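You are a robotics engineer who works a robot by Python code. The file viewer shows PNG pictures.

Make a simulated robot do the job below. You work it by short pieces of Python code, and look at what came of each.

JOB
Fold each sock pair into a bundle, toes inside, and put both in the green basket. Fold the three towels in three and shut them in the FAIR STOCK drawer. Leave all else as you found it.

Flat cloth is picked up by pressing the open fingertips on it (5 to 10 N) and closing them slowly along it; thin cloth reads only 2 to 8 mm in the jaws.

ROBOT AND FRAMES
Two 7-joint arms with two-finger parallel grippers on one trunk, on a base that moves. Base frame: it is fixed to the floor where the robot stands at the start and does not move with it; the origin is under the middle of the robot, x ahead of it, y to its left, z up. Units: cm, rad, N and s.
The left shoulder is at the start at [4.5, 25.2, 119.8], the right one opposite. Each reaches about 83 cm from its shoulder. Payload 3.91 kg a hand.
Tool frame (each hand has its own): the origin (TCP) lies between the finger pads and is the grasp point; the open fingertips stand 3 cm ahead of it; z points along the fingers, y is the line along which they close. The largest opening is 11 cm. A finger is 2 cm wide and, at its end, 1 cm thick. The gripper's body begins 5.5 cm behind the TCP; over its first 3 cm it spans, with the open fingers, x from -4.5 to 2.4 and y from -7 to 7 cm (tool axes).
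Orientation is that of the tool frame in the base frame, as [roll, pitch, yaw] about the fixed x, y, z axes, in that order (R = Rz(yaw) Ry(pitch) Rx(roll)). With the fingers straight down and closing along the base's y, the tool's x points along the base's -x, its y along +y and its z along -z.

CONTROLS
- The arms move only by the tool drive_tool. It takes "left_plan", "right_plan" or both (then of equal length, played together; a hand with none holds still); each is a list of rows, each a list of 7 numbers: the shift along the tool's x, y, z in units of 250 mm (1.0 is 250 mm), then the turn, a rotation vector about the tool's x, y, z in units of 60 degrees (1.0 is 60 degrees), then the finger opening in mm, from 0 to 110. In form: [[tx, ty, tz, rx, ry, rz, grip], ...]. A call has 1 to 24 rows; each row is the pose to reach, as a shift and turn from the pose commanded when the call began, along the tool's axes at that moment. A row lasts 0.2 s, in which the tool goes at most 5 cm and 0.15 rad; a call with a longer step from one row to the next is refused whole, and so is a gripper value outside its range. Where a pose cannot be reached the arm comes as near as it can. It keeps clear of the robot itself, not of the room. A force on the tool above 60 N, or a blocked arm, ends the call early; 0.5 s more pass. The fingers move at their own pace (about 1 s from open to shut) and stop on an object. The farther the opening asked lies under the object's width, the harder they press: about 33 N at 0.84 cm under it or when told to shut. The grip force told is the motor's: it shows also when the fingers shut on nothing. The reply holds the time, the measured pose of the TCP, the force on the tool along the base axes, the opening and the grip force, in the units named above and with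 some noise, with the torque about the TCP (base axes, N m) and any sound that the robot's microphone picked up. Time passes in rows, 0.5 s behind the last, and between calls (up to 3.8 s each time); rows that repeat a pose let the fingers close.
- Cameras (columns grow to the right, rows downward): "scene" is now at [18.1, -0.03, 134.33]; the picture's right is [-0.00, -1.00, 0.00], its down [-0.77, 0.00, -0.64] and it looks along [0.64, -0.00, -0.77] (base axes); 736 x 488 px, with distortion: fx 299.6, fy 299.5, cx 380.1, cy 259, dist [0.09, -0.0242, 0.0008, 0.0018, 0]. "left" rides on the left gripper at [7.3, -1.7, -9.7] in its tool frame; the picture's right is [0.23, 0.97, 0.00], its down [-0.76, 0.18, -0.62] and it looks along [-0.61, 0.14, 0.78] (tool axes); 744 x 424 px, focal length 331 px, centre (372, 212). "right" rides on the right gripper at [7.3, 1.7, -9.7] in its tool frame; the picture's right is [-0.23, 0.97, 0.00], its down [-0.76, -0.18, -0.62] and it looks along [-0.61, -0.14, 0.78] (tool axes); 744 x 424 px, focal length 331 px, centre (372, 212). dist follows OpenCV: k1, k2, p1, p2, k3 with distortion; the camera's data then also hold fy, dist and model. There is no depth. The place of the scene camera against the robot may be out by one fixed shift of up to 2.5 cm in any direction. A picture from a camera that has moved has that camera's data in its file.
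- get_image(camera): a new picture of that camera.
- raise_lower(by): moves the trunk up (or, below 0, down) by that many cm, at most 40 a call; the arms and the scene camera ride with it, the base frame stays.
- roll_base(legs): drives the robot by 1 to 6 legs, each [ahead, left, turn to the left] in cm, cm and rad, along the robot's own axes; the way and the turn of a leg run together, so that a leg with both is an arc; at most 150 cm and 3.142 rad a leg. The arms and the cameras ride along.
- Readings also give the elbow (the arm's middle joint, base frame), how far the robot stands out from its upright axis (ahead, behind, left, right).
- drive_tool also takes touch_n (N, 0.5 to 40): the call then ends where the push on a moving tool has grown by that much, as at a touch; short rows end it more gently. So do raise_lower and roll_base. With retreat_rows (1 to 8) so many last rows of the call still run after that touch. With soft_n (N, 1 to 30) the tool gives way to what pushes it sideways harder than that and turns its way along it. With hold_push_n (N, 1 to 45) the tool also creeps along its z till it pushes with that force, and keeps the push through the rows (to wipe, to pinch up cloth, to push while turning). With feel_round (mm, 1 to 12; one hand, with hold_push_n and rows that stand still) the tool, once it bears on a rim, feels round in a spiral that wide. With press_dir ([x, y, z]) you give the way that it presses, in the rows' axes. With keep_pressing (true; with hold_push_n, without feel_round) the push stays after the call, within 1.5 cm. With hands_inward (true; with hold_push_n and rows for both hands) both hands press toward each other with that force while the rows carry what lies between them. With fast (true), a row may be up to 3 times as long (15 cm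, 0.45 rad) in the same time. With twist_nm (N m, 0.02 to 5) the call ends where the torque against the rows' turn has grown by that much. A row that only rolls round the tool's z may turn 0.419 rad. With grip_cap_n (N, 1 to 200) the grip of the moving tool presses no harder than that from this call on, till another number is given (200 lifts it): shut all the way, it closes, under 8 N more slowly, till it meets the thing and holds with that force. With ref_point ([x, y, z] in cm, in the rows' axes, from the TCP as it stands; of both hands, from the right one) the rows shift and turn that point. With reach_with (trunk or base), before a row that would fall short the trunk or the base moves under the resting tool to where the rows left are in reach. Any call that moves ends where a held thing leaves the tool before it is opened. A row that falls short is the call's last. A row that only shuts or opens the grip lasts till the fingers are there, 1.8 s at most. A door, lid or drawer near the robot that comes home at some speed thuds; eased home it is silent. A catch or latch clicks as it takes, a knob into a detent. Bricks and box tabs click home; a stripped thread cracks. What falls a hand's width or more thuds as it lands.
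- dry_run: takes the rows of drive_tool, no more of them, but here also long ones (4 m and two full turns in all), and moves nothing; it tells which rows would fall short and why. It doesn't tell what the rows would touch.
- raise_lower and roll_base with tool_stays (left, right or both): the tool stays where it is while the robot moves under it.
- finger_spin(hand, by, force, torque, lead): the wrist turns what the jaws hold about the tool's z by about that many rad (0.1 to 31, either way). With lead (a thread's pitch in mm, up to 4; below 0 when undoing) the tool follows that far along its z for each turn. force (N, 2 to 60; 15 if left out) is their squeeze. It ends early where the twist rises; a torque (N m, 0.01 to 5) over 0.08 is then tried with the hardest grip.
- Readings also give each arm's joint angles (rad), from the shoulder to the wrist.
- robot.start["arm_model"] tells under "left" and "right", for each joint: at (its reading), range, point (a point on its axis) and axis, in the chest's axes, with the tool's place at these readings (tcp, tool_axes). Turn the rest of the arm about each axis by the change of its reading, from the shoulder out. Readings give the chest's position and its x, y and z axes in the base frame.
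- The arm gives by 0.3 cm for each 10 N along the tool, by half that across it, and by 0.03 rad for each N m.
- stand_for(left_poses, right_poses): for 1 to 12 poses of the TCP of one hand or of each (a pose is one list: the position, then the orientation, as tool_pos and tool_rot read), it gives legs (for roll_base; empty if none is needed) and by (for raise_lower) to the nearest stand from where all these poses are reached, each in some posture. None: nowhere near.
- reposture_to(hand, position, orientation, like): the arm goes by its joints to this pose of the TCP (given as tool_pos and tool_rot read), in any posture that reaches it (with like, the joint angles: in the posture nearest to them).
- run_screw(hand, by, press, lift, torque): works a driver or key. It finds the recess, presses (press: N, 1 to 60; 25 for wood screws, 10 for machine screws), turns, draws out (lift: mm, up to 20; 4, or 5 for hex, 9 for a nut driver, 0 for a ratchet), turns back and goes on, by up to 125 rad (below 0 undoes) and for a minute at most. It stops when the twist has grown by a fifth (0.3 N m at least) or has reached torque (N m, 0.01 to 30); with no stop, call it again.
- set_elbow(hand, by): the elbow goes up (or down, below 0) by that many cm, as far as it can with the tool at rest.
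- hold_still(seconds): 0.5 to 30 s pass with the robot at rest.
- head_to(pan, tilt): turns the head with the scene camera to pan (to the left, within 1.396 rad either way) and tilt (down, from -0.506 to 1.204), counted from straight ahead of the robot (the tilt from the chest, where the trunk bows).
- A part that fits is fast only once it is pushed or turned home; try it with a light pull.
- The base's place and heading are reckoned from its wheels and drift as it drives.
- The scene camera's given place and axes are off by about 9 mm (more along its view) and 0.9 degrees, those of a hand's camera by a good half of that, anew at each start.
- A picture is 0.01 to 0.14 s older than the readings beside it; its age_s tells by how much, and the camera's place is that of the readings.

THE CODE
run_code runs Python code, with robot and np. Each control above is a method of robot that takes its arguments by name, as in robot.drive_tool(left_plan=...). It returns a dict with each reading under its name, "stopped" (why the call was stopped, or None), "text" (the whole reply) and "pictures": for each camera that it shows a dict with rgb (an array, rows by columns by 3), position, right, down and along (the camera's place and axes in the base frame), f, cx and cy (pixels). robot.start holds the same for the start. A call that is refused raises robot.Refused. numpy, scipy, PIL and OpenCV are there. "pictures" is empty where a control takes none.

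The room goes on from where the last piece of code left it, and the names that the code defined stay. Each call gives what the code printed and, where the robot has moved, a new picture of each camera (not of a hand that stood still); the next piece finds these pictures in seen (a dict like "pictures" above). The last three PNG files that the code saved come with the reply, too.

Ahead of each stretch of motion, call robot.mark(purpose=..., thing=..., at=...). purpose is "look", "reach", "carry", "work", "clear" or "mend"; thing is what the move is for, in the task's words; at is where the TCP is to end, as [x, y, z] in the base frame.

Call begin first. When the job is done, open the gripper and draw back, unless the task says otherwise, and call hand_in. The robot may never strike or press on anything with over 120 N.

Request:
begin()

```text
The code runs in /workdir/runs/start0.
clock: 0.0
left_tool_pos: [37.36, 28.2, 87.21]
left_tool_rot: [3.14, -0.007, -3.136]
left_wrist_force: [0.0, 0.0, 0.0]
left_wrist_torque: [0.0, 0.0, 0.0]
left_width: 11.0
left_gripper_force: 0.0
left_joint angles: [0.942, 0.983, -0.867, 2.149, 1.08, -1.691, 0.956]
left_elbow: [17.5, 51.62, 104.11]
right_tool_pos: [60.23, -10.87, 92.46]
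right_tool_rot: [3.14, 0.004, -3.135]
right_wrist_force: [0.0, 0.0, 0.0]
right_wrist_torque: [0.0, 0.0, 0.0]
right_width: 11.0
right_gripper_force: 0.0
right_joint angles: [1.471, 0.175, -0.96, 1.075, 0.925, -1.766, 0.688]
right_elbow: [35.19, -28.62, 107.12]
trunk travel left (down, up): [-45.5, 5.9]
robot x, y, heading: [-0.39, -0.34, -0.001]
stands out: [65.0, 28.0, 59.0, 37.0]
chest position: [2.6, -0.02, 120.49]
chest axes: [[0.9409, 0.0, -0.3386], [0.0, 1.0, 0.0], [0.3386, 0.0, 0.9409]]
head pan, tilt: [-0.003, 0.874]
at 0 s; pictures: scene, right, left
```

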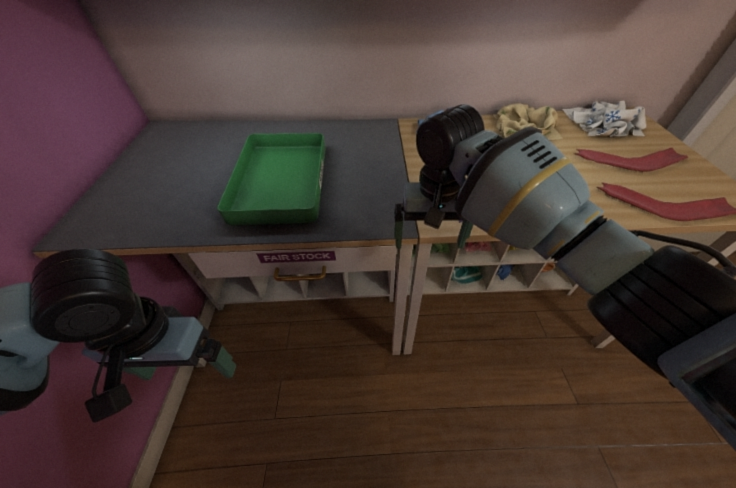

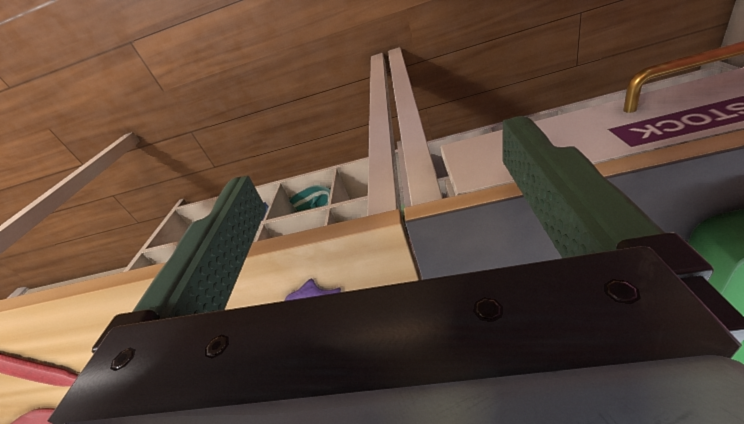

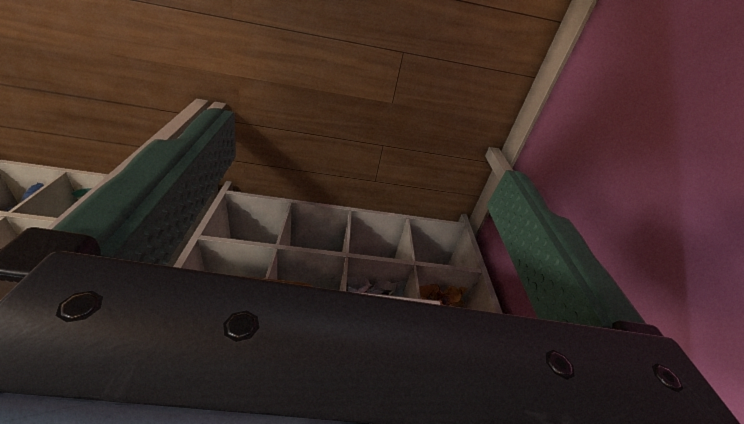

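```python
import cv2, os, json
from PIL import Image
print(robot.start.keys())
for k,v in robot.start.items():
    if k not in('pictures','text'): print(k,v)
p=robot.start['pictures']['scene']
print({k:v for k,v in p.items() if k!='rgb'})
print([m for m in dir(robot) if not m.startswith('_')])
im=Image.fromarray(p['rgb']).resize((1472,976),Image.LANCZOS); im.save('s0.png')
print(os.getcwd())
```

```text
dict_keys(['stopped', 'text', 'clock', 'left_tool_pos', 'left_tool_rot', 'left_wrist_force', 'left_wrist_torque', 'left_width', 'left_gripper_force', 'left_joint angles', 'left_elbow', 'right_tool_pos', 'right_tool_rot', 'right_wrist_force', 'right_wrist_torque', 'right_width', 'right_gripper_force', 'right_joint angles', 'right_elbow', 'trunk travel left (down, up)', 'robot x, y, heading', 'stands out', 'chest position', 'chest axes', 'head pan, tilt', 'pictures', 'arm_model'])
stopped None
clock 0.0
left_tool_pos [37.36, 28.2, 87.21]
left_tool_rot [3.14, -0.007, -3.136]
left_wrist_force [0.0, 0.0, 0.0]
left_wrist_torque [0.0, 0.0, 0.0]
left_width 11.0
left_gripper_force 0.0
left_joint angles [0.942, 0.983, -0.867, 2.149, 1.08, -1.691, 0.956]
left_elbow [17.5, 51.62, 104.11]
right_tool_pos [60.23, -10.87, 92.46]
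right_tool_rot [3.14, 0.004, -3.135]
right_wrist_force [0.0, 0.0, 0.0]
right_wrist_torque [0.0, 0.0, 0.0]
right_width 11.0
right_gripper_force 0.0
right_joint angles [1.471, 0.175, -0.96, 1.075, 0.925, -1.766, 0.688]
right_elbow [35.19, -28.62, 107.12]
trunk travel left (down, up) [-45.5, 5.9]
robot x, y, heading [-0.39, -0.34, -0.001]
stands out [65.0, 28.0, 59.0, 37.0]
chest position [2.6, -0.02, 120.49]
chest axes [[0.9409, 0.0, -0.3386], [0.0, 1.0, 0.0], [0.3386, 0.0, 0.9409]]
head pan, tilt [-0.003, 0.874]
arm_model {'left': {'at': [0.94178, 0.98245, -0.86691, 2.14833, 1.08018, -1.6921, 0.95714], 'range': [[-1.15192, 2.96706], [-0.40143, 2.56563], [-2.56563, 2.56563], [0.03491, 2.51327], [-2.86234, 2.86234], [-2.00713, 2.00713], [-3.00197, 3.00197]], 'point': [[2.0, 18.2, 0.0], [2.0, 25.2, 0.0], [6.48, 33.51, -3.26], [19.61, 51.62, -10.41], [27.16, 45.07, -8.0], [37.68, 28.18, -1.65], [39.5, 28.18, -6.83]], 'axis': [[0.0, -1.0, 0.0], [0.5884, 0.0, 0.8086], [-0.4487, -0.8319, 0.3265], [-0.0131, -0.3592, -0.9332], [-0.5037, 0.8086, -0.3041], [-0.768, -0.5803, -0.2708], [-0.3316, -0.0013, 0.9434]], 'slides': [False, False, False, False, False, False, False], 'tcp': [43.98, 28.2, -19.57], 'tool_axes': [[-0.9434, -0.0054, -0.3316], [-0.0055, 1.0, -0.0005], [0.3316, 0.0013, -0.9434]]}, 'right': {'at': [1.47184, 0.17471, -0.96063, 1.07442, 0.9245, -1.76645, 0.68696], 'range': [[-1.15192, 2.96706], [-0.40143, 2.56563], [-2.56563, 2.56563], [0.03491, 2.51327], [-2.86234, 2.86234], [-2.00713, 2.00713], [-3.00197, 3.00197]], 'point': [[2.0, -18.2, 0.0], [2.0, -25.2, 0.0], [11.78, -26.94, -0.97], [35.21, -28.57, -1.57], [43.81, -24.02, 1.73], [57.21, -10.92, 10.97], [59.09, -10.91, 5.81]], 'axis': [[0.0, -1.0, 0.0], [-0.0989, 0.0, -0.9951], [0.9799, -0.1739, -0.0974], [-0.0181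, -0.5643, 0.8254], [0.6412, 0.6268, 0.4426], [0.6015, -0.7688, 0.2173], [0.3427, 0.0026, -0.9394]], 'slides': [False, False, False, False, False, False, False], 'tcp': [63.72, -10.87, -6.88], 'tool_axes': [[-0.9394, -0.007, -0.3427], [-0.0074, 1.0, 0.0001], [0.3427, 0.0026, -0.9394]]}}
{'position': array([ 1.8100e+01, -3.0000e-02,  1.3433e+02]), 'right': array([-0.0034, -1.    ,  0.    ]), 'down': array([-0.7676,  0.0026, -0.6409]), 'along': array([ 0.6409, -0.0022, -0.7676]), 'f': 299.6, 'cx': 380.1, 'cy': 259.0, 'fy': 299.5, 'dist': array([ 0.09  , -0.0242,  0.0008,  0.0018,  0.    ]), 'model': 'radial', 'age_s': 0.042}
['Refused', 'start']
/workdir/runs/start0
at 0 s; pictures: s0.png
```

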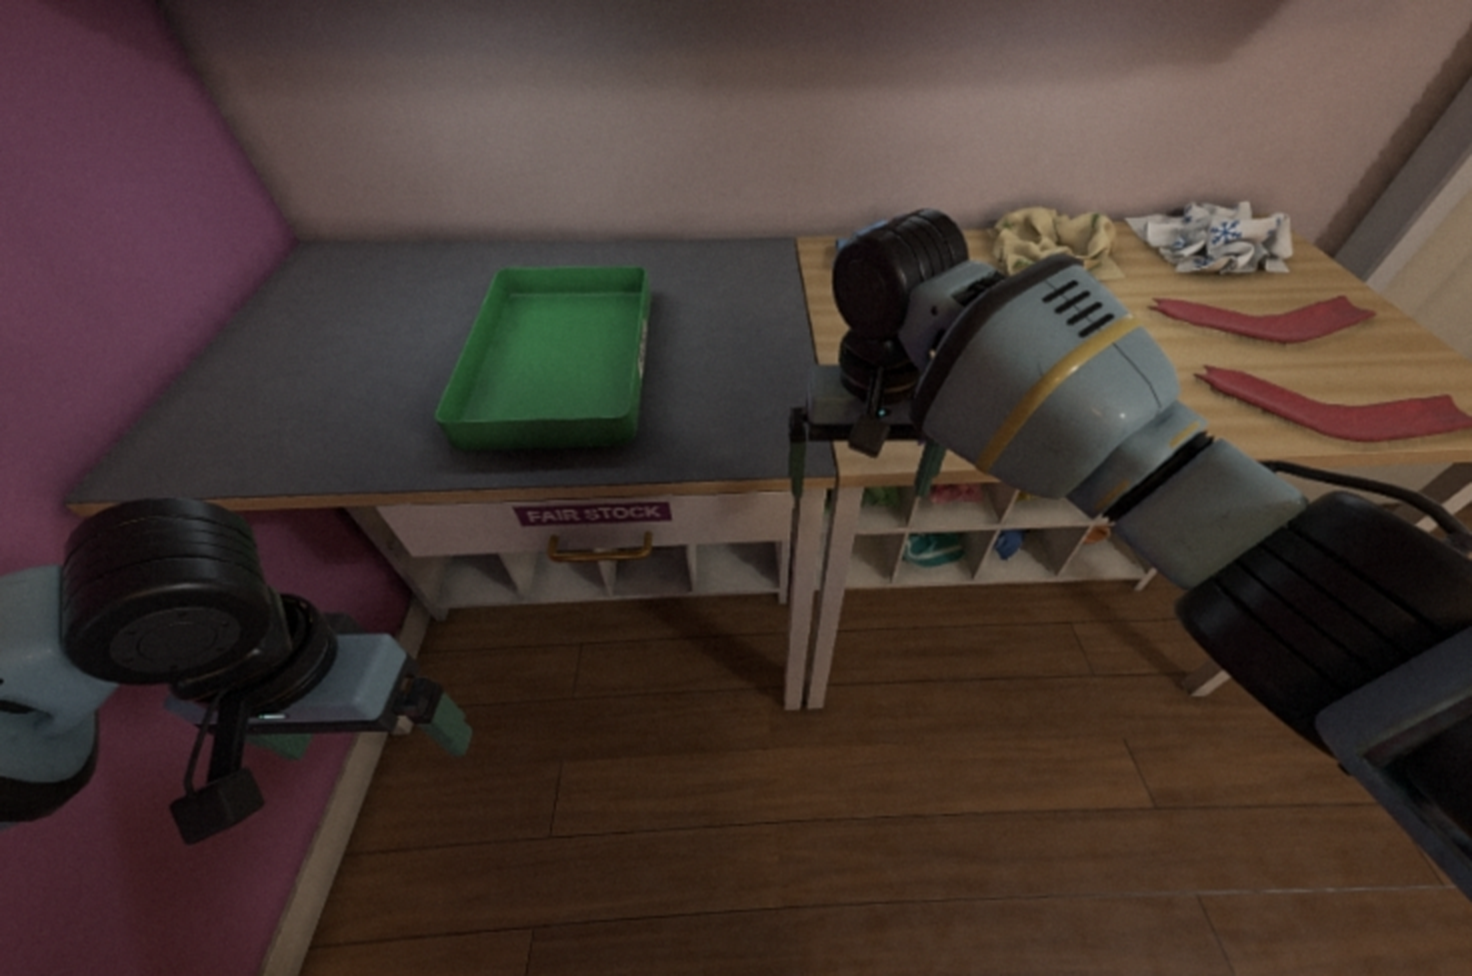

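```python
src = r'''
import numpy as np, cv2
from PIL import Image, ImageDraw
from scipy.spatial.transform import Rotation as Rot
def Kmat(p): return np.array([[p['f'],0,p['cx']],[0,p.get('fy',p['f']),p['cy']],[0,0,1.]])
def Rcam(p): return np.stack([p['right'],p['down'],p['along']],1).astype(float)
def ray(p,uv):
    uv=np.array(uv,float).reshape(-1,1,2)
    d=p.get('dist',None)
    n=cv2.undistortPointsIter(uv,Kmat(p),None if d is None else np.array(d,float),None,None,(3,50,1e-9)).reshape(-1,2)
    r=np.c_[n,np.ones(len(n))]@Rcam(p).T
    return r/np.linalg.norm(r,axis=1,keepdims=True)
def onz(p,uv,z):
    r=ray(p,uv); o=np.array(p['position'],float)
    out=o+r*((z-o[2])/r[:,2])[:,None]
    return out[0] if np.ndim(uv)==1 else out
def onx(p,uv,x):
    r=ray(p,uv); o=np.array(p['position'],float)
    out=o+r*((x-o[0])/r[:,0])[:,None]
    return out[0] if np.ndim(uv)==1 else out
def proj(p,P):
    one=np.ndim(P)==1
    Q=(np.array(P,float).reshape(-1,3)-np.array(p['position']))@Rcam(p)
    d=p.get('dist',None)
    x=Q[:,0]/Q[:,2]; y=Q[:,1]/Q[:,2]
    if d is not None:
        k1,k2,p1,p2,k3=d; r2=x*x+y*y; s=1+k1*r2+k2*r2**2+k3*r2**3
        x,y=x*s+2*p1*x*y+p2*(r2+2*x*x), y*s+p1*(r2+2*y*y)+2*p2*x*y
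        bad=r2>2.6
    else: bad=np.zeros(len(x),bool)
    uv=np.c_[x*p['f']+p['cx'],y*p.get('fy',p['f'])+p['cy']]
    uv[(Q[:,2]<=0)|bad]=-1e4
    return uv[0] if one else uv
def tri(obs):
    A=np.zeros((3,3));b=np.zeros(3);L=[]
    for p,uv in obs:
        r=ray(p,uv)[0];M=np.eye(3)-np.outer(r,r);A+=M;b+=M@np.array(p['position']);L.append((M,np.array(p['position'])))
    X=np.linalg.solve(A,b)
    return X,[float(np.linalg.norm(M@(X-o))) for M,o in L]
def crop(p,box,s=4,name='c.png',gain=1.0,grid=20):
    rgb=p['rgb'] if isinstance(p,dict) else p
    x0,y0,x1,y1=box
    a=np.clip(rgb[y0:y1,x0:x1].astype(float)*gain,0,255).astype(np.uint8)
    im=Image.fromarray(a).resize((int(a.shape[1]*s),int(a.shape[0]*s)),Image.BICUBIC)
    d=ImageDraw.Draw(im)
    if grid:
        for x in range((x0//grid+1)*grid,x1,grid):
            X=(x-x0+.5)*s; d.line([X,0,X,8],fill=(255,255,0)); d.text((X+2,8),str(x),fill=(255,255,0))
        for y in range((y0//grid+1)*grid,y1,grid):
            Y=(y-y0+.5)*s; d.line([0,Y,8,Y],fill=(255,255,0)); d.text((10,Y-5),str(y),fill=(255,255,0))
    im.save(name); return im
def ortho(p,z,xr,yr,s=12,name='o.png',gain=1.0,grid=5,pts=None,draw=True):
    # top view: up = +x, left = +y
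    H=int((xr[1]-xr[0])*s);W=int((yr[1]-yr[0])*s)
    xs=xr[1]-(np.arange(H)+.5)/s; ys=yr[1]-(np.arange(W)+.5)/s
    X,Y=np.meshgrid(xs,ys,indexing='ij')
    uv=proj(p,np.c_[X.ravel(),Y.ravel(),np.full(X.size,z)]).astype(np.float32)
    a=cv2.remap(p['rgb'],uv[:,0].reshape(H,W),uv[:,1].reshape(H,W),cv2.INTER_CUBIC)
    a=np.clip(a.astype(float)*gain,0,255).astype(np.uint8)
    if not draw: return a
    im=Image.fromarray(a); d=ImageDraw.Draw(im,'RGBA')
    for x in range(int(np.ceil(xr[0]/grid))*grid,int(xr[1])+1,grid):
        v=(xr[1]-x)*s; d.line([0,v,W,v],fill=(0,255,255,70 if x%10==0 else 35)); d.text((2,v-11),str(x),fill=(0,255,255,255))
    for y in range(int(np.ceil(yr[0]/grid))*grid,int(yr[1])+1,grid):
        u=(yr[1]-y)*s; d.line([u,0,u,H],fill=(0,255,255,70 if y%10==0 else 35)); d.text((u+2,2),str(y),fill=(0,255,255,255))
    if pts is not None:
        for q in pts:
            u=(yr[1]-q[1])*s;v=(xr[1]-q[0])*s; d.ellipse([u-3,v-3,u+3,v+3],outline=(255,0,0,255),fill=(255,255,0,255))
    if name: im.save(name)
    return im
'''
open('geo.py','w').write(src); exec(src)
np.set_printoptions(precision=2,suppress=True,linewidth=160)
S0=robot.start['pictures']; p=S0['scene']
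print('leg feet',onz(p,[[396,354],[408,354],[598,347]],0))
print('junction',tri([(p,[417,239]),(S0['right'],[405,222])]))
print('handle', tri([(p,[324,269]),(S0['right'],[631,110])]))
for z in (72,74,76,78):
    print(z, onz(p,[[33,251],[417,239],[398,118],[149,120],[735,222],[640,118]],z).tolist())
crop(p,(200,110,440,300),5,'c.png',1.5)
crop(p,(480,80,736,250),5,'c2.png',1.3)
```

```text
leg feet [[ 73.5   -7.48   0.  ]
 [ 73.51 -12.98   0.  ]
 [ 78.11 -98.71   0.  ]]
junction (array([ 82.03, -11.33,  67.86]), [0.4301647039955542, 0.43016470399553325])
handle (array([73.28, 16.6 , 64.78]), [0.7311148418417605, 0.7311148418417581])
72 [[73.24651926154604, 89.929838886978, 72.0], [77.57225998966918, -10.799480223549079, 72.0], [149.8671730974518, -8.195769256612746, 72.0], [144.73362571432224, 94.33591535082442, 72.0], [83.33613132000826, -98.87848873158656, 72.0], [144.42457752310722, -105.69654122583091, 72.0]]
74 [[71.47701760065895, 87.04327258224583, 74.0], [75.66395708610206, -10.453916924221335, 74.0], [145.63912326278307, -7.933751953336229, 74.0], [140.67029743855383, 91.30797004837538, 74.0], [81.24288147819829, -95.70670985362776, 74.0], [140.3711657623786, -102.30598960619892, 74.0]]
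76 [[69.70751593977187, 84.15670627751368, 76.0], [73.75565418253495, -10.108353624893594, 76.0], [141.41107342811432, -7.671734650059708, 76.0], [136.60696916278545, 88.28002474592634, 76.0], [79.14963163638829, -92.53493097566893, 76.0], [136.31775400165, -98.91543798656694, 76.0]]
78 [[67.9380142788848, 81.27013997278151, 78.0], [71.84735127896784, -9.762790325565852, 78.0], [137.18302359344554, -7.409717346783188, 78.0], [132.54364088701703, 85.2520794434773, 78.0], [77.0563817945783, -89.36315209771011, 78.0], [132.2643422409214, -95.52488636693496, 78.0]]
at 0 s; pictures: c.png, c2.png
```

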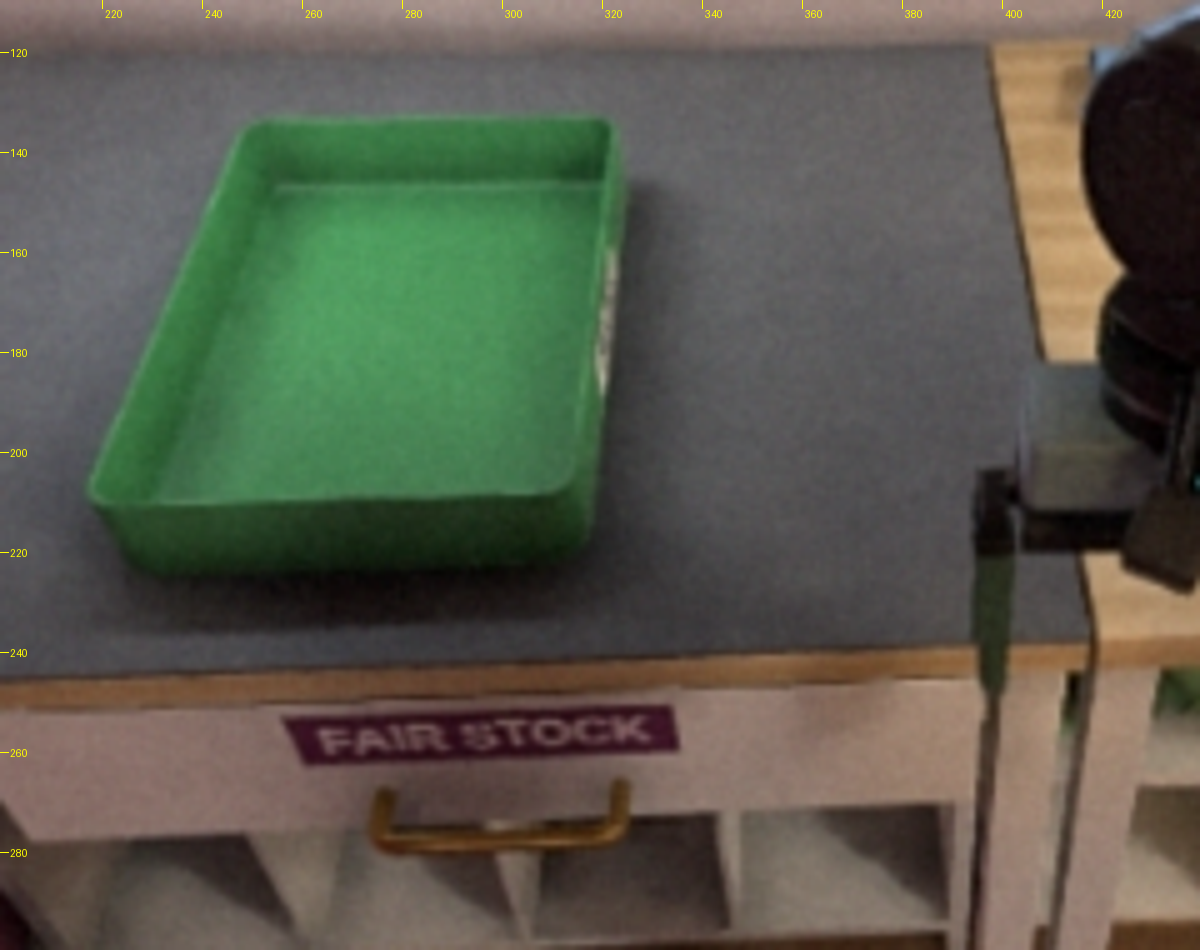

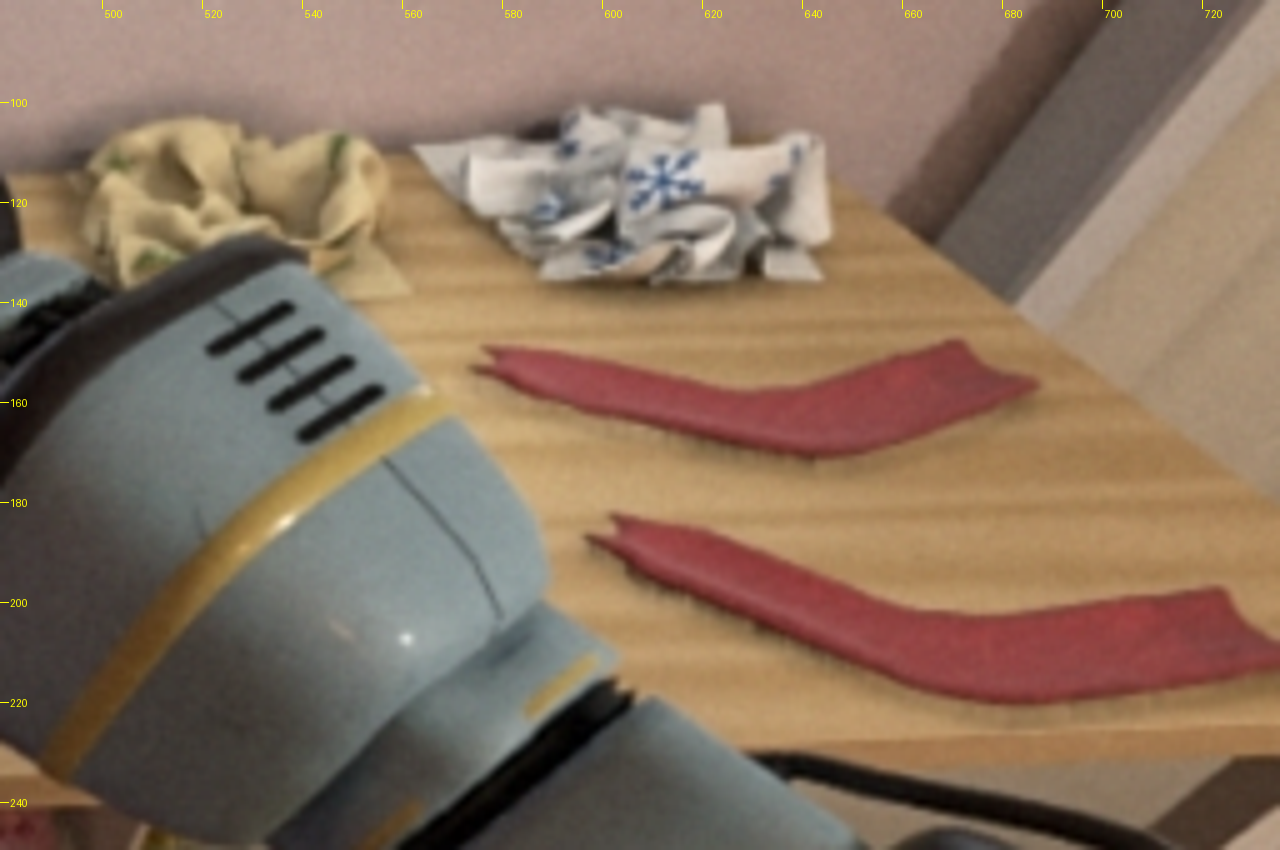

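```python
src2 = r'''
from scipy.spatial.transform import Slerp
ST={}
def upd(r):
    for k,v in r.items():
        if k not in('pictures','text'): ST[k]=v
    return r
def cur(h): return np.array(ST[h+'_tool_pos'],float), Rot.from_euler('xyz',ST[h+'_tool_rot'])
GR={'left':110.,'right':110.}
R0=Rot.from_matrix(np.diag([-1.,1,-1]))
def down(yaw=0,pitch=0,roll=0):
    # degrees. yaw about base z; pitch>0 tips the fingers forward (along the yawed +x); roll>0 tips the fingers to the yawed +y
    return Rot.from_euler('z',yaw,degrees=True)*Rot.from_euler('y',-pitch,degrees=True)*Rot.from_euler('x',roll,degrees=True)*R0
def show(r,hands=('left','right')):
    print('t',r.get('clock'),'stopped:',r.get('stopped'),'base',r.get('robot x, y, heading'),'chest',r.get('chest position'))
    for h in hands:
        if h+'_tool_pos' in r:
            Rm=Rot.from_euler('xyz',r[h+'_tool_rot']).as_matrix()
            print(' ',h,r[h+'_tool_pos'],'z',Rm[:,2].round(2),'y',Rm[:,1].round(2),'F',r[h+'_wrist_force'],'w',r[h+'_width'],'g',r[h+'_gripper_force'],'elb',r[h+'_elbow'])
    t=r.get('text','')
    keys=('clock','left_','right_','trunk travel','robot x','stands out','chest ','head pan')
    ex=[l for l in t.splitlines() if l.strip() and not l.startswith(keys)]
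    if ex: print('  |',' | '.join(ex))
def torows(h,poses,start=None):
    p0,r0=start or cur(h); out=[]
    for p,r,g in poses:
        out.append([float(v) for v in np.r_[r0.inv().apply(np.array(p)-p0)/25.,(r0.inv()*r).as_rotvec()/(np.pi/3),g]])
    return out
def chaikin(P,it):
    for _ in range(it):
        Q=[P[0]]
        for a,b in zip(P[:-1],P[1:]): Q+= [0.75*a+0.25*b,0.25*a+0.75*b]
        Q.append(P[-1]); P=Q
    return P
def plan(ways,v=4.0,w=0.13,smooth=0,ease=True,nmin=1,starts=None):
    # ways: {hand:[(pos,rot|None,grip|None),...]} equal counts; returns {hand:[(p,r,g)...]}
    hs=list(ways); key={}
    for h in hs:
        p,r=(starts or {}).get(h) or cur(h); g=GR[h]; K=[(p,r,g)]
        for wp in ways[h]:
            wp=list(wp)+[None]*(3-len(wp))
            p=p if wp[0] is None else np.array(wp[0],float); r=r if wp[1] is None else wp[1]; g=g if wp[2] is None else wp[2]
            K.append((p,r,g))
        key[h]=K
    n=len(key[hs[0]])-1
    # dense parameter
    M=60; u=np.linspace(0,n,n*M+1); D={}
    for h in hs:
        K=key[h]; P=np.array([k[0] for k in K]); G=np.array([k[2] for k in K],float)
        Pd=np.stack([np.interp(u,np.arange(n+1),P[:,i]) for i in range(3)],1)
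        Rd=Slerp(np.arange(n+1),Rot.concatenate([k[1] for k in K]))(np.clip(u,0,n))
        D[h]=[Pd,Rd,np.interp(u,np.arange(n+1),G)]
    def cost(D):
        c=np.zeros(len(u)-1)
        for h in hs:
            Pd,Rd,_=D[h]
            c=np.maximum(c,np.maximum(np.linalg.norm(np.diff(Pd,axis=0),axis=1)/v,(Rd[:-1].inv()*Rd[1:]).magnitude()/w))
        return c+1e-6
    if smooth and n>1:
        for h in hs:
            K=key[h]; Pd=D[h][0].copy()
            for i in range(1,n):
                a,b,c=K[i-1][0],K[i][0],K[i+1][0]; la,lb=np.linalg.norm(b-a),np.linalg.norm(c-b)
                if la<1e-3 or lb<1e-3: continue
                rr=min(smooth,0.45*la,0.45*lb); fa,fb=rr/la,rr/lb
                A=b+(a-b)*fa; C=b+(c-b)*fb
                m=(u>=i-fa)&(u<=i+fb); t=np.where(u[m]<i,0.5*(u[m]-(i-fa))/fa,0.5+0.5*(u[m]-i)/fb)[:,None]
                Pd[m]=(1-t)**2*A+2*t*(1-t)*b+t*t*C
            D[h][0]=Pd
    s=np.r_[0,np.cumsum(cost(D))]; T=s[-1]
    N=max(nmin,int(np.ceil(T+(1.0 if ease and T>1.5 else 0)-1e-3)))
    wts=np.ones(N)
    if ease and N>2: wts[0]=wts[-1]=0.5
    ss=np.cumsum(wts)/wts.sum()*T
    uu=np.interp(ss,s,u); out={}
    for h in hs:
        Pd,Rd,Gd=D[h]; sl=Slerp(u,Rd)
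        out[h]=[(np.array([np.interp(x,u,Pd[:,i]) for i in range(3)]),sl(min(x,n)),float(np.interp(x,u,Gd))) for x in uu]
    return out
LAST={}
def run(P,quiet=False,**kw):
    hs=list(P); N=len(P[hs[0]]); k=int(np.ceil(N/24)); per=int(np.ceil(N/k)); r=None
    for i in range(0,N,per):
        args={h+'_plan':torows(h,P[h][i:i+per]) for h in hs}
        r=upd(robot.drive_tool(**args,**kw)); LAST['r']=r
        for h in hs: GR[h]=P[h][i:i+per][-1][2]
        if r['stopped']: break
    if not quiet or r['stopped']: show(r,hs)
    return r
def go(left=None,right=None,v=4.0,w=0.13,smooth=4,ease=True,nmin=1,hold=0,quiet=False,**kw):
    ways={h:x for h,x in(('left',left),('right',right)) if x is not None}
    P=plan(ways,v,w,smooth,ease,nmin)
    for h in P: P[h]+= [P[h][-1]]*hold
    return run(P,quiet,**kw)
def dry(left=None,right=None):
    args={}
    for h,x in(('left',left),('right',right)):
        if x is not None: args[h+'_plan']=torows(h,[(a[0],a[1],GR[h]) for a in x])
    r=robot.dry_run(**args); print(r['text']); return r
def pic(c='scene'):
    r=robot.get_image(camera=c); return r['pictures'][c]
def mark(purpose,thing,at): robot.mark(purpose=purpose,thing=thing,at=[float(round(x,1)) for x in at])
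'''
open('mot.py','w').write(src2); exec(src2)
upd(robot.start)
print(down(0).as_matrix(), down(0,30).as_matrix()[:,2], down(0,0,30).as_matrix()[:,2])
mark('look','socks and towels',[37,-30,95])
r=go(left=[([37,30,95],down(0))],right=[([37,-30,95],down(0))])
r=upd(robot.head_to(pan=-0.65,tilt=0.8)); show(r)
A1=pic(); crop(A1,(0,0,736,488),2,'c.png',1.3,50)
```

```text
[[-1.  0.  0.]
 [ 0.  1.  0.]
 [ 0.  0. -1.]] [ 0.5   0.   -0.87] [ 0.    0.5  -0.87]
t 2.3 stopped: None base [-0.39, -0.34, -0.001] chest [2.59, -0.02, 120.53]
  left [37.04, 29.98, 94.97] z [-0. -0. -1.] y [-0.  1. -0.] F [-0.2, 0.1, -0.2] w 11.0 g 0.0 elb [17.81, 53.19, 107.39]
  right [37.0, -30.0, 94.97] z [ 0.    0.01 -1.  ] y [-0.    1.    0.01] F [0.2, 0.0, 0.3] w 11.0 g 0.0 elb [17.89, -54.12, 110.0]
  | left joints allow a turn about the tool's z of: [4.014, -2.094] | right joints allow a turn about the tool's z of: [2.094, -4.014]
t 3.7 stopped: None base [-0.39, -0.34, -0.001] chest [2.58, -0.02, 120.53]
  left [37.02, 29.99, 94.99] z [-0. -0. -1.] y [-0.  1. -0.] F [-0.1, 0.1, -0.2] w 11.0 g 0.2 elb [17.81, 53.19, 107.39]
  right [37.02, -29.99, 94.96] z [ 0.    0.01 -1.  ] y [-0.    1.    0.01] F [0.1, 0.1, 0.2] w 11.0 g 0.1 elb [17.99, -54.1, 109.89]
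at 4 s; pictures: scene, right, left, c.png
```

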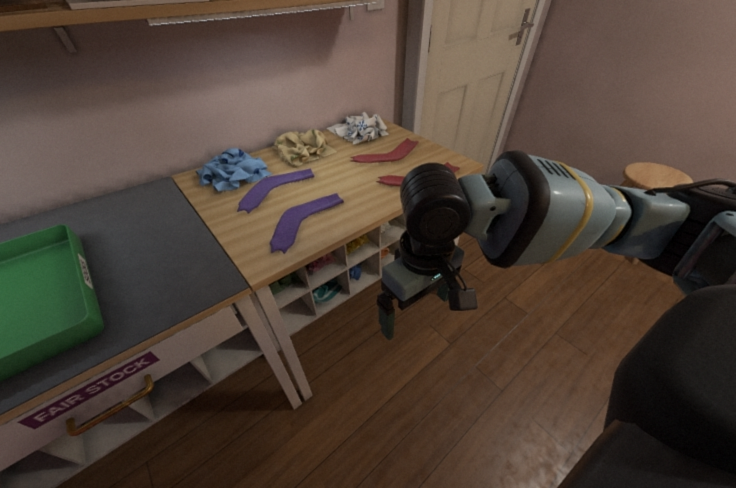

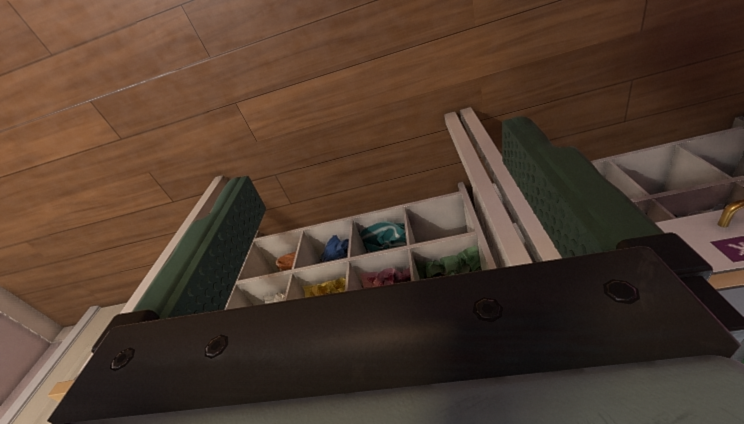

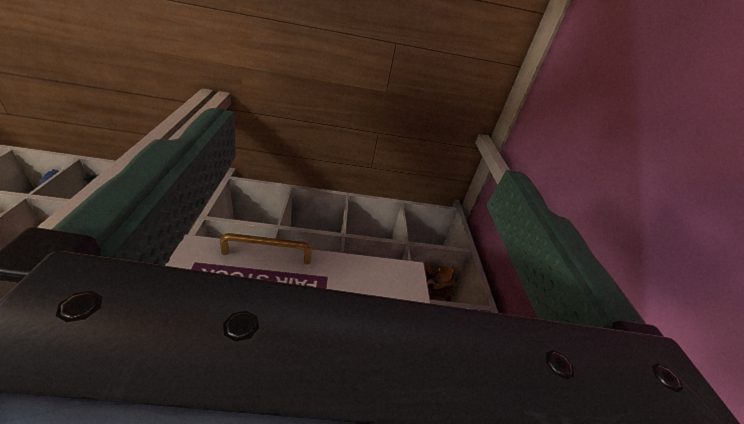

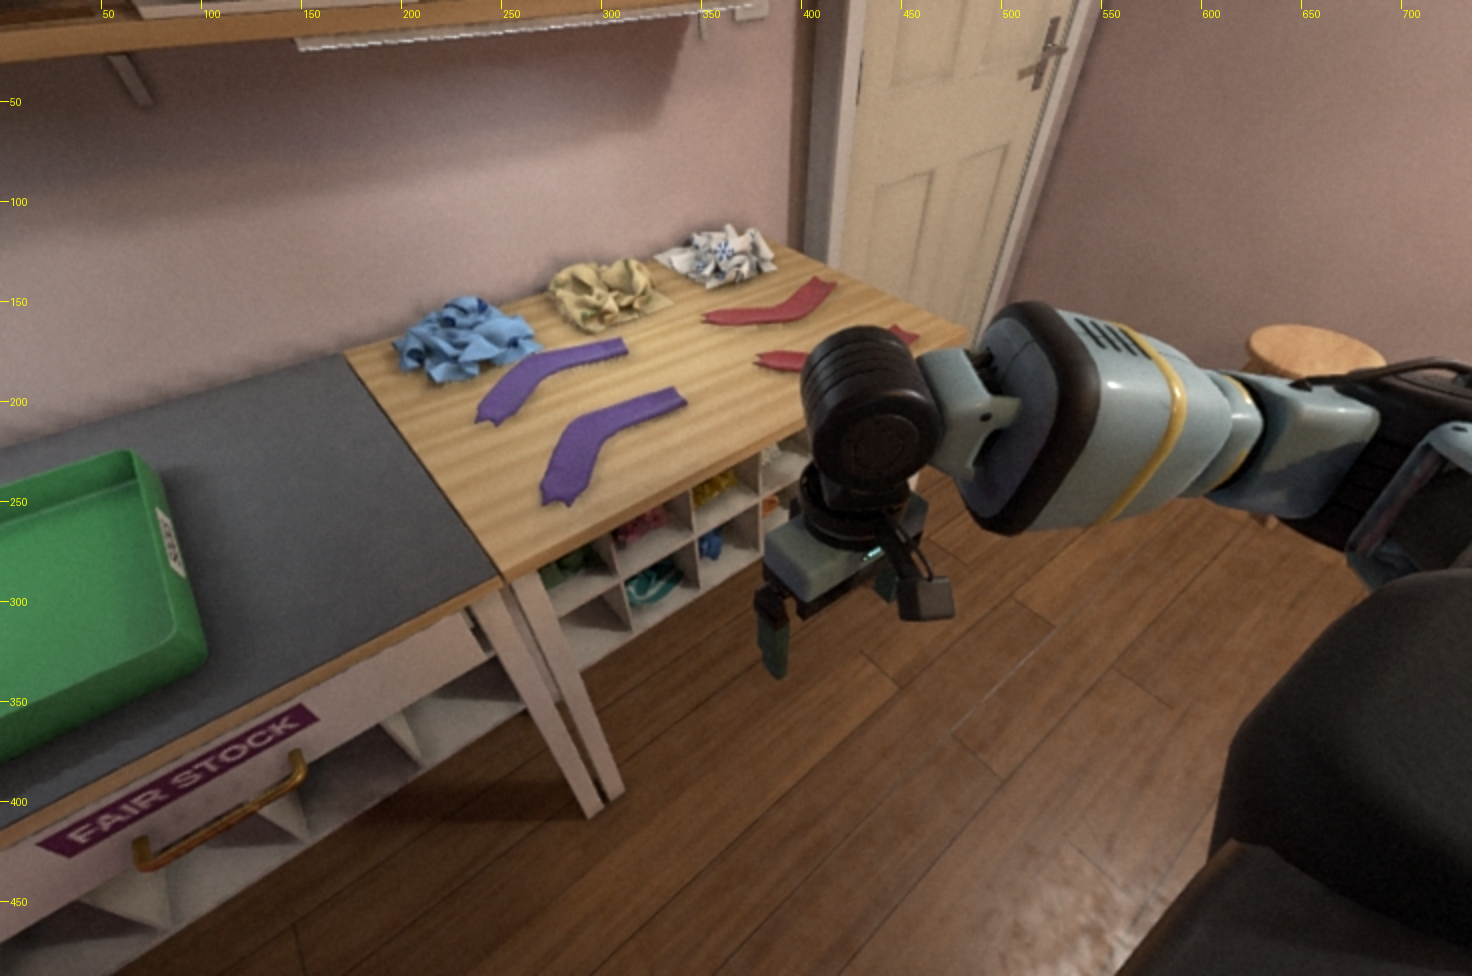

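```python
print({k:v for k,v in A1.items() if k!='rgb'})
print('stool',onz(A1,[657,175],45),onz(A1,[657,175],60), onz(A1,[633,263],0))
print('feet',onz(A1,[[295,408],[305,400]],0))
L1=seen['left']; R1=seen['right']
print('handle L',tri([(S0['scene'],[276,268]),(L1,[308,261])]))
print('handle R',tri([(S0['scene'],[324,266]),(L1,[225,252]),(S0['right'],[631,110])]))
print('sock tip', tri([(S0['scene'],[597,187]),(A1,[376,182])]))
ortho(A1,76,(60,150),(-115,30),9,'o.png',1.3)
ortho(S0['scene'],76,(60,150),(-115,95),7,'o2.png',1.3)
```

```text
{'position': array([ 16.49,  -6.47, 135.18]), 'right': array([-0.6, -0.8,  0. ]), 'down': array([-0.57,  0.43, -0.7 ]), 'along': array([ 0.56, -0.42, -0.72]), 'f': 299.6, 'cx': 380.1, 'cy': 259.0, 'fy': 299.5, 'dist': array([ 0.09, -0.02,  0.  ,  0.  ,  0.  ]), 'model': 'radial', 'age_s': 0.016}
stool [  47.36 -215.27   45.  ] [  42.23 -180.54   60.  ] [  28.53 -203.39    0.  ]
feet [[73.81 -5.29  0.  ]
 [74.09 -9.97  0.  ]]
handle L (array([67.91, 27.48, 70.49]), [0.3909294993060027, 0.3909294993060077])
handle R (array([71.42, 14.9 , 68.04]), [0.8520684647794882, 0.6280118805373701, 0.7308737330130334])
sock tip (array([ 81.57, -54.21,  86.03]), [0.07109280230623134, 0.07109280230622421])
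at 4 s; pictures: o.png, o2.png
```

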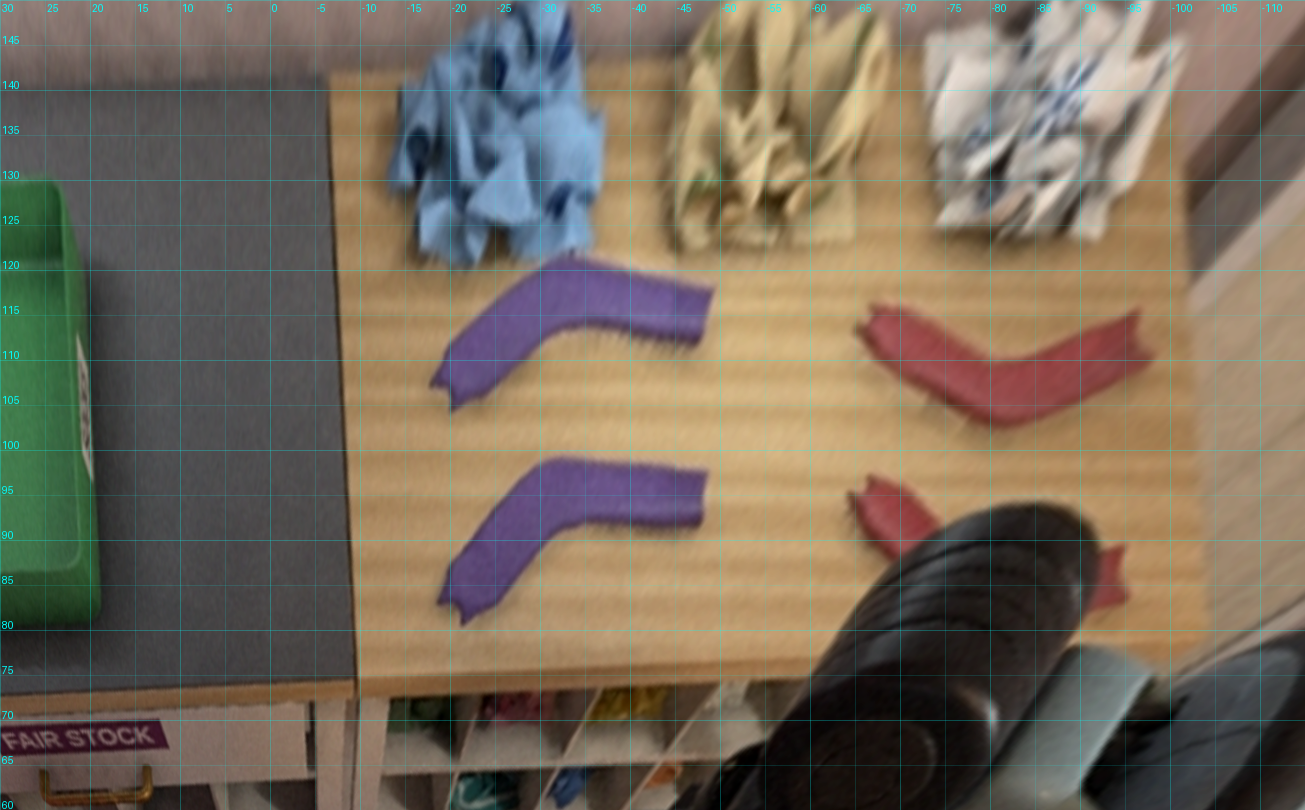

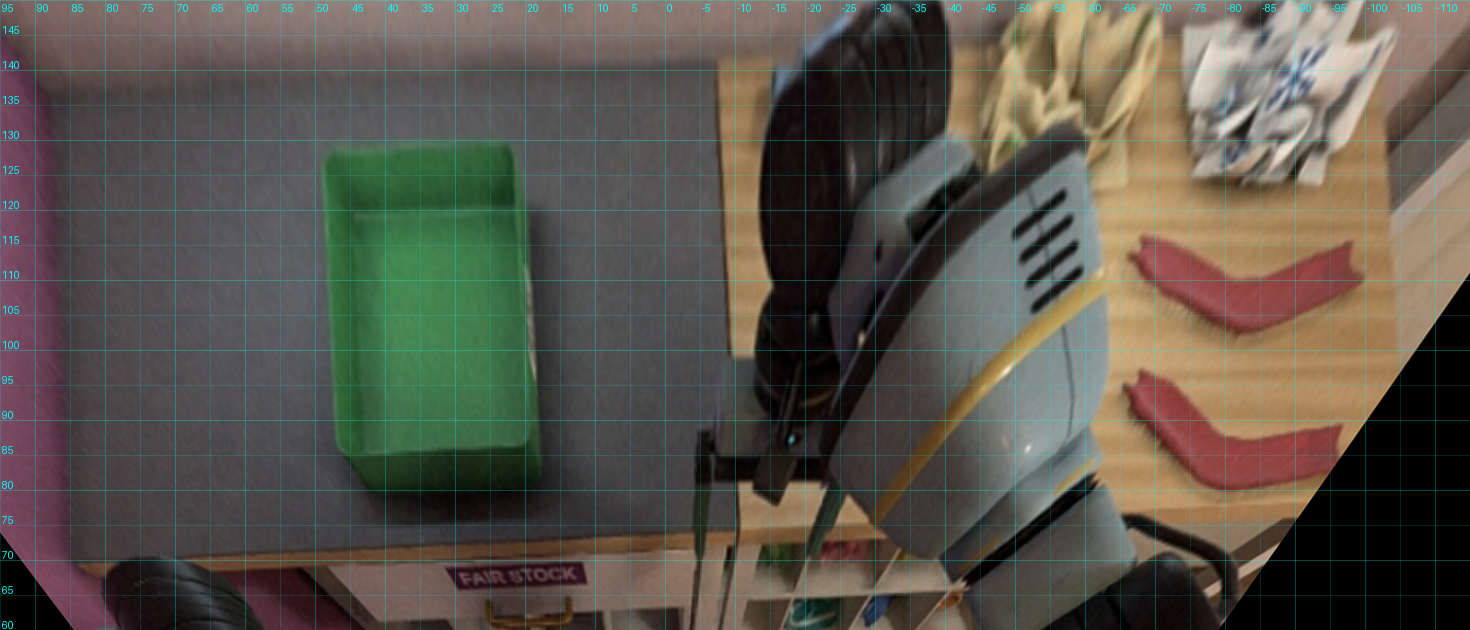

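```python
def pose6(p,r): return [float(x) for x in list(p)+list(r.as_euler('xyz'))]
for Lp,Rp in [
 ([pose6([110,-21,79],down(2.5))],[pose6([115,-46,79],down(2.5))]),
 ([pose6([110,-21,79],down(2.5)),pose6([85,-21,79],down(2.5))],[pose6([112,-95,79],down(2.5)),pose6([86,-95,79],down(2.5))]),
 ([pose6([128,-45,80],down(2.5))],[pose6([128,-65,80],down(2.5))]),
 ([pose6([135,-45,80],down(2.5,30))],[pose6([135,-65,80],down(2.5,30))]),
 ]:
    r=robot.stand_for(left_poses=Lp,right_poses=Rp); print(r['text'] if r else None, {k:v for k,v in r.items() if k not in('text','pictures')})
```

```text
legs: [[67.5, -45.0, 0.0]]
by: -10.0 {'stopped': None, 'legs': [[67.5, -45.0, 0.0]], 'by': -10.0}
legs: [[67.5, -52.5, 0.0]]
by: 0.0 {'stopped': None, 'legs': [[67.5, -52.5, 0.0]], 'by': 0.0}
legs: [[67.5, -52.5, 0.0]]
by: -20.0 {'stopped': None, 'legs': [[67.5, -52.5, 0.0]], 'by': -20.0}
legs: [[67.5, -52.5, 0.0]]
by: -20.0 {'stopped': None, 'legs': [[67.5, -52.5, 0.0]], 'by': -20.0}
at 4 s; pictures: scene
```

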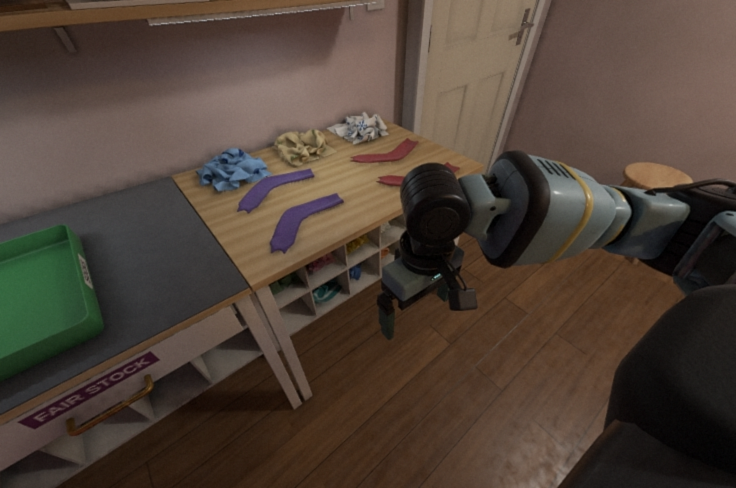

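```python
mark('reach','socks',[92,-22,95])
r=upd(robot.head_to(pan=0.0,tilt=1.12))
r=upd(robot.roll_base(legs=[[38,-55,0.045],[18,0,0]])); show(r); print(r['stands out'])
A2=pic(); crop(A2,(0,0,736,488),2,'c.png',1.3,50)
ortho(A2,76,(65,150),(-110,0),12,'o.png',1.3)
```

```text
t 12.1 stopped: None base [54.39, -52.96, 0.015] chest [56.94, -52.95, 120.53]
  left [90.8, -22.36, 94.96] z [-0. -0. -1.] y [-0.02  1.   -0.  ] F [-0.1, 0.1, 0.0] w 11.0 g 0.1 elb [71.09, 0.48, 107.4]
  right [91.9, -82.35, 94.95] z [ 0.    0.01 -1.  ] y [-0.02  1.    0.01] F [0.1, 0.2, -0.2] w 11.0 g 0.1 elb [73.3, -106.82, 110.0]
[42.0, 28.0, 61.0, 62.0]
at 12 s; pictures: scene, right, left, c.png, o.png
```

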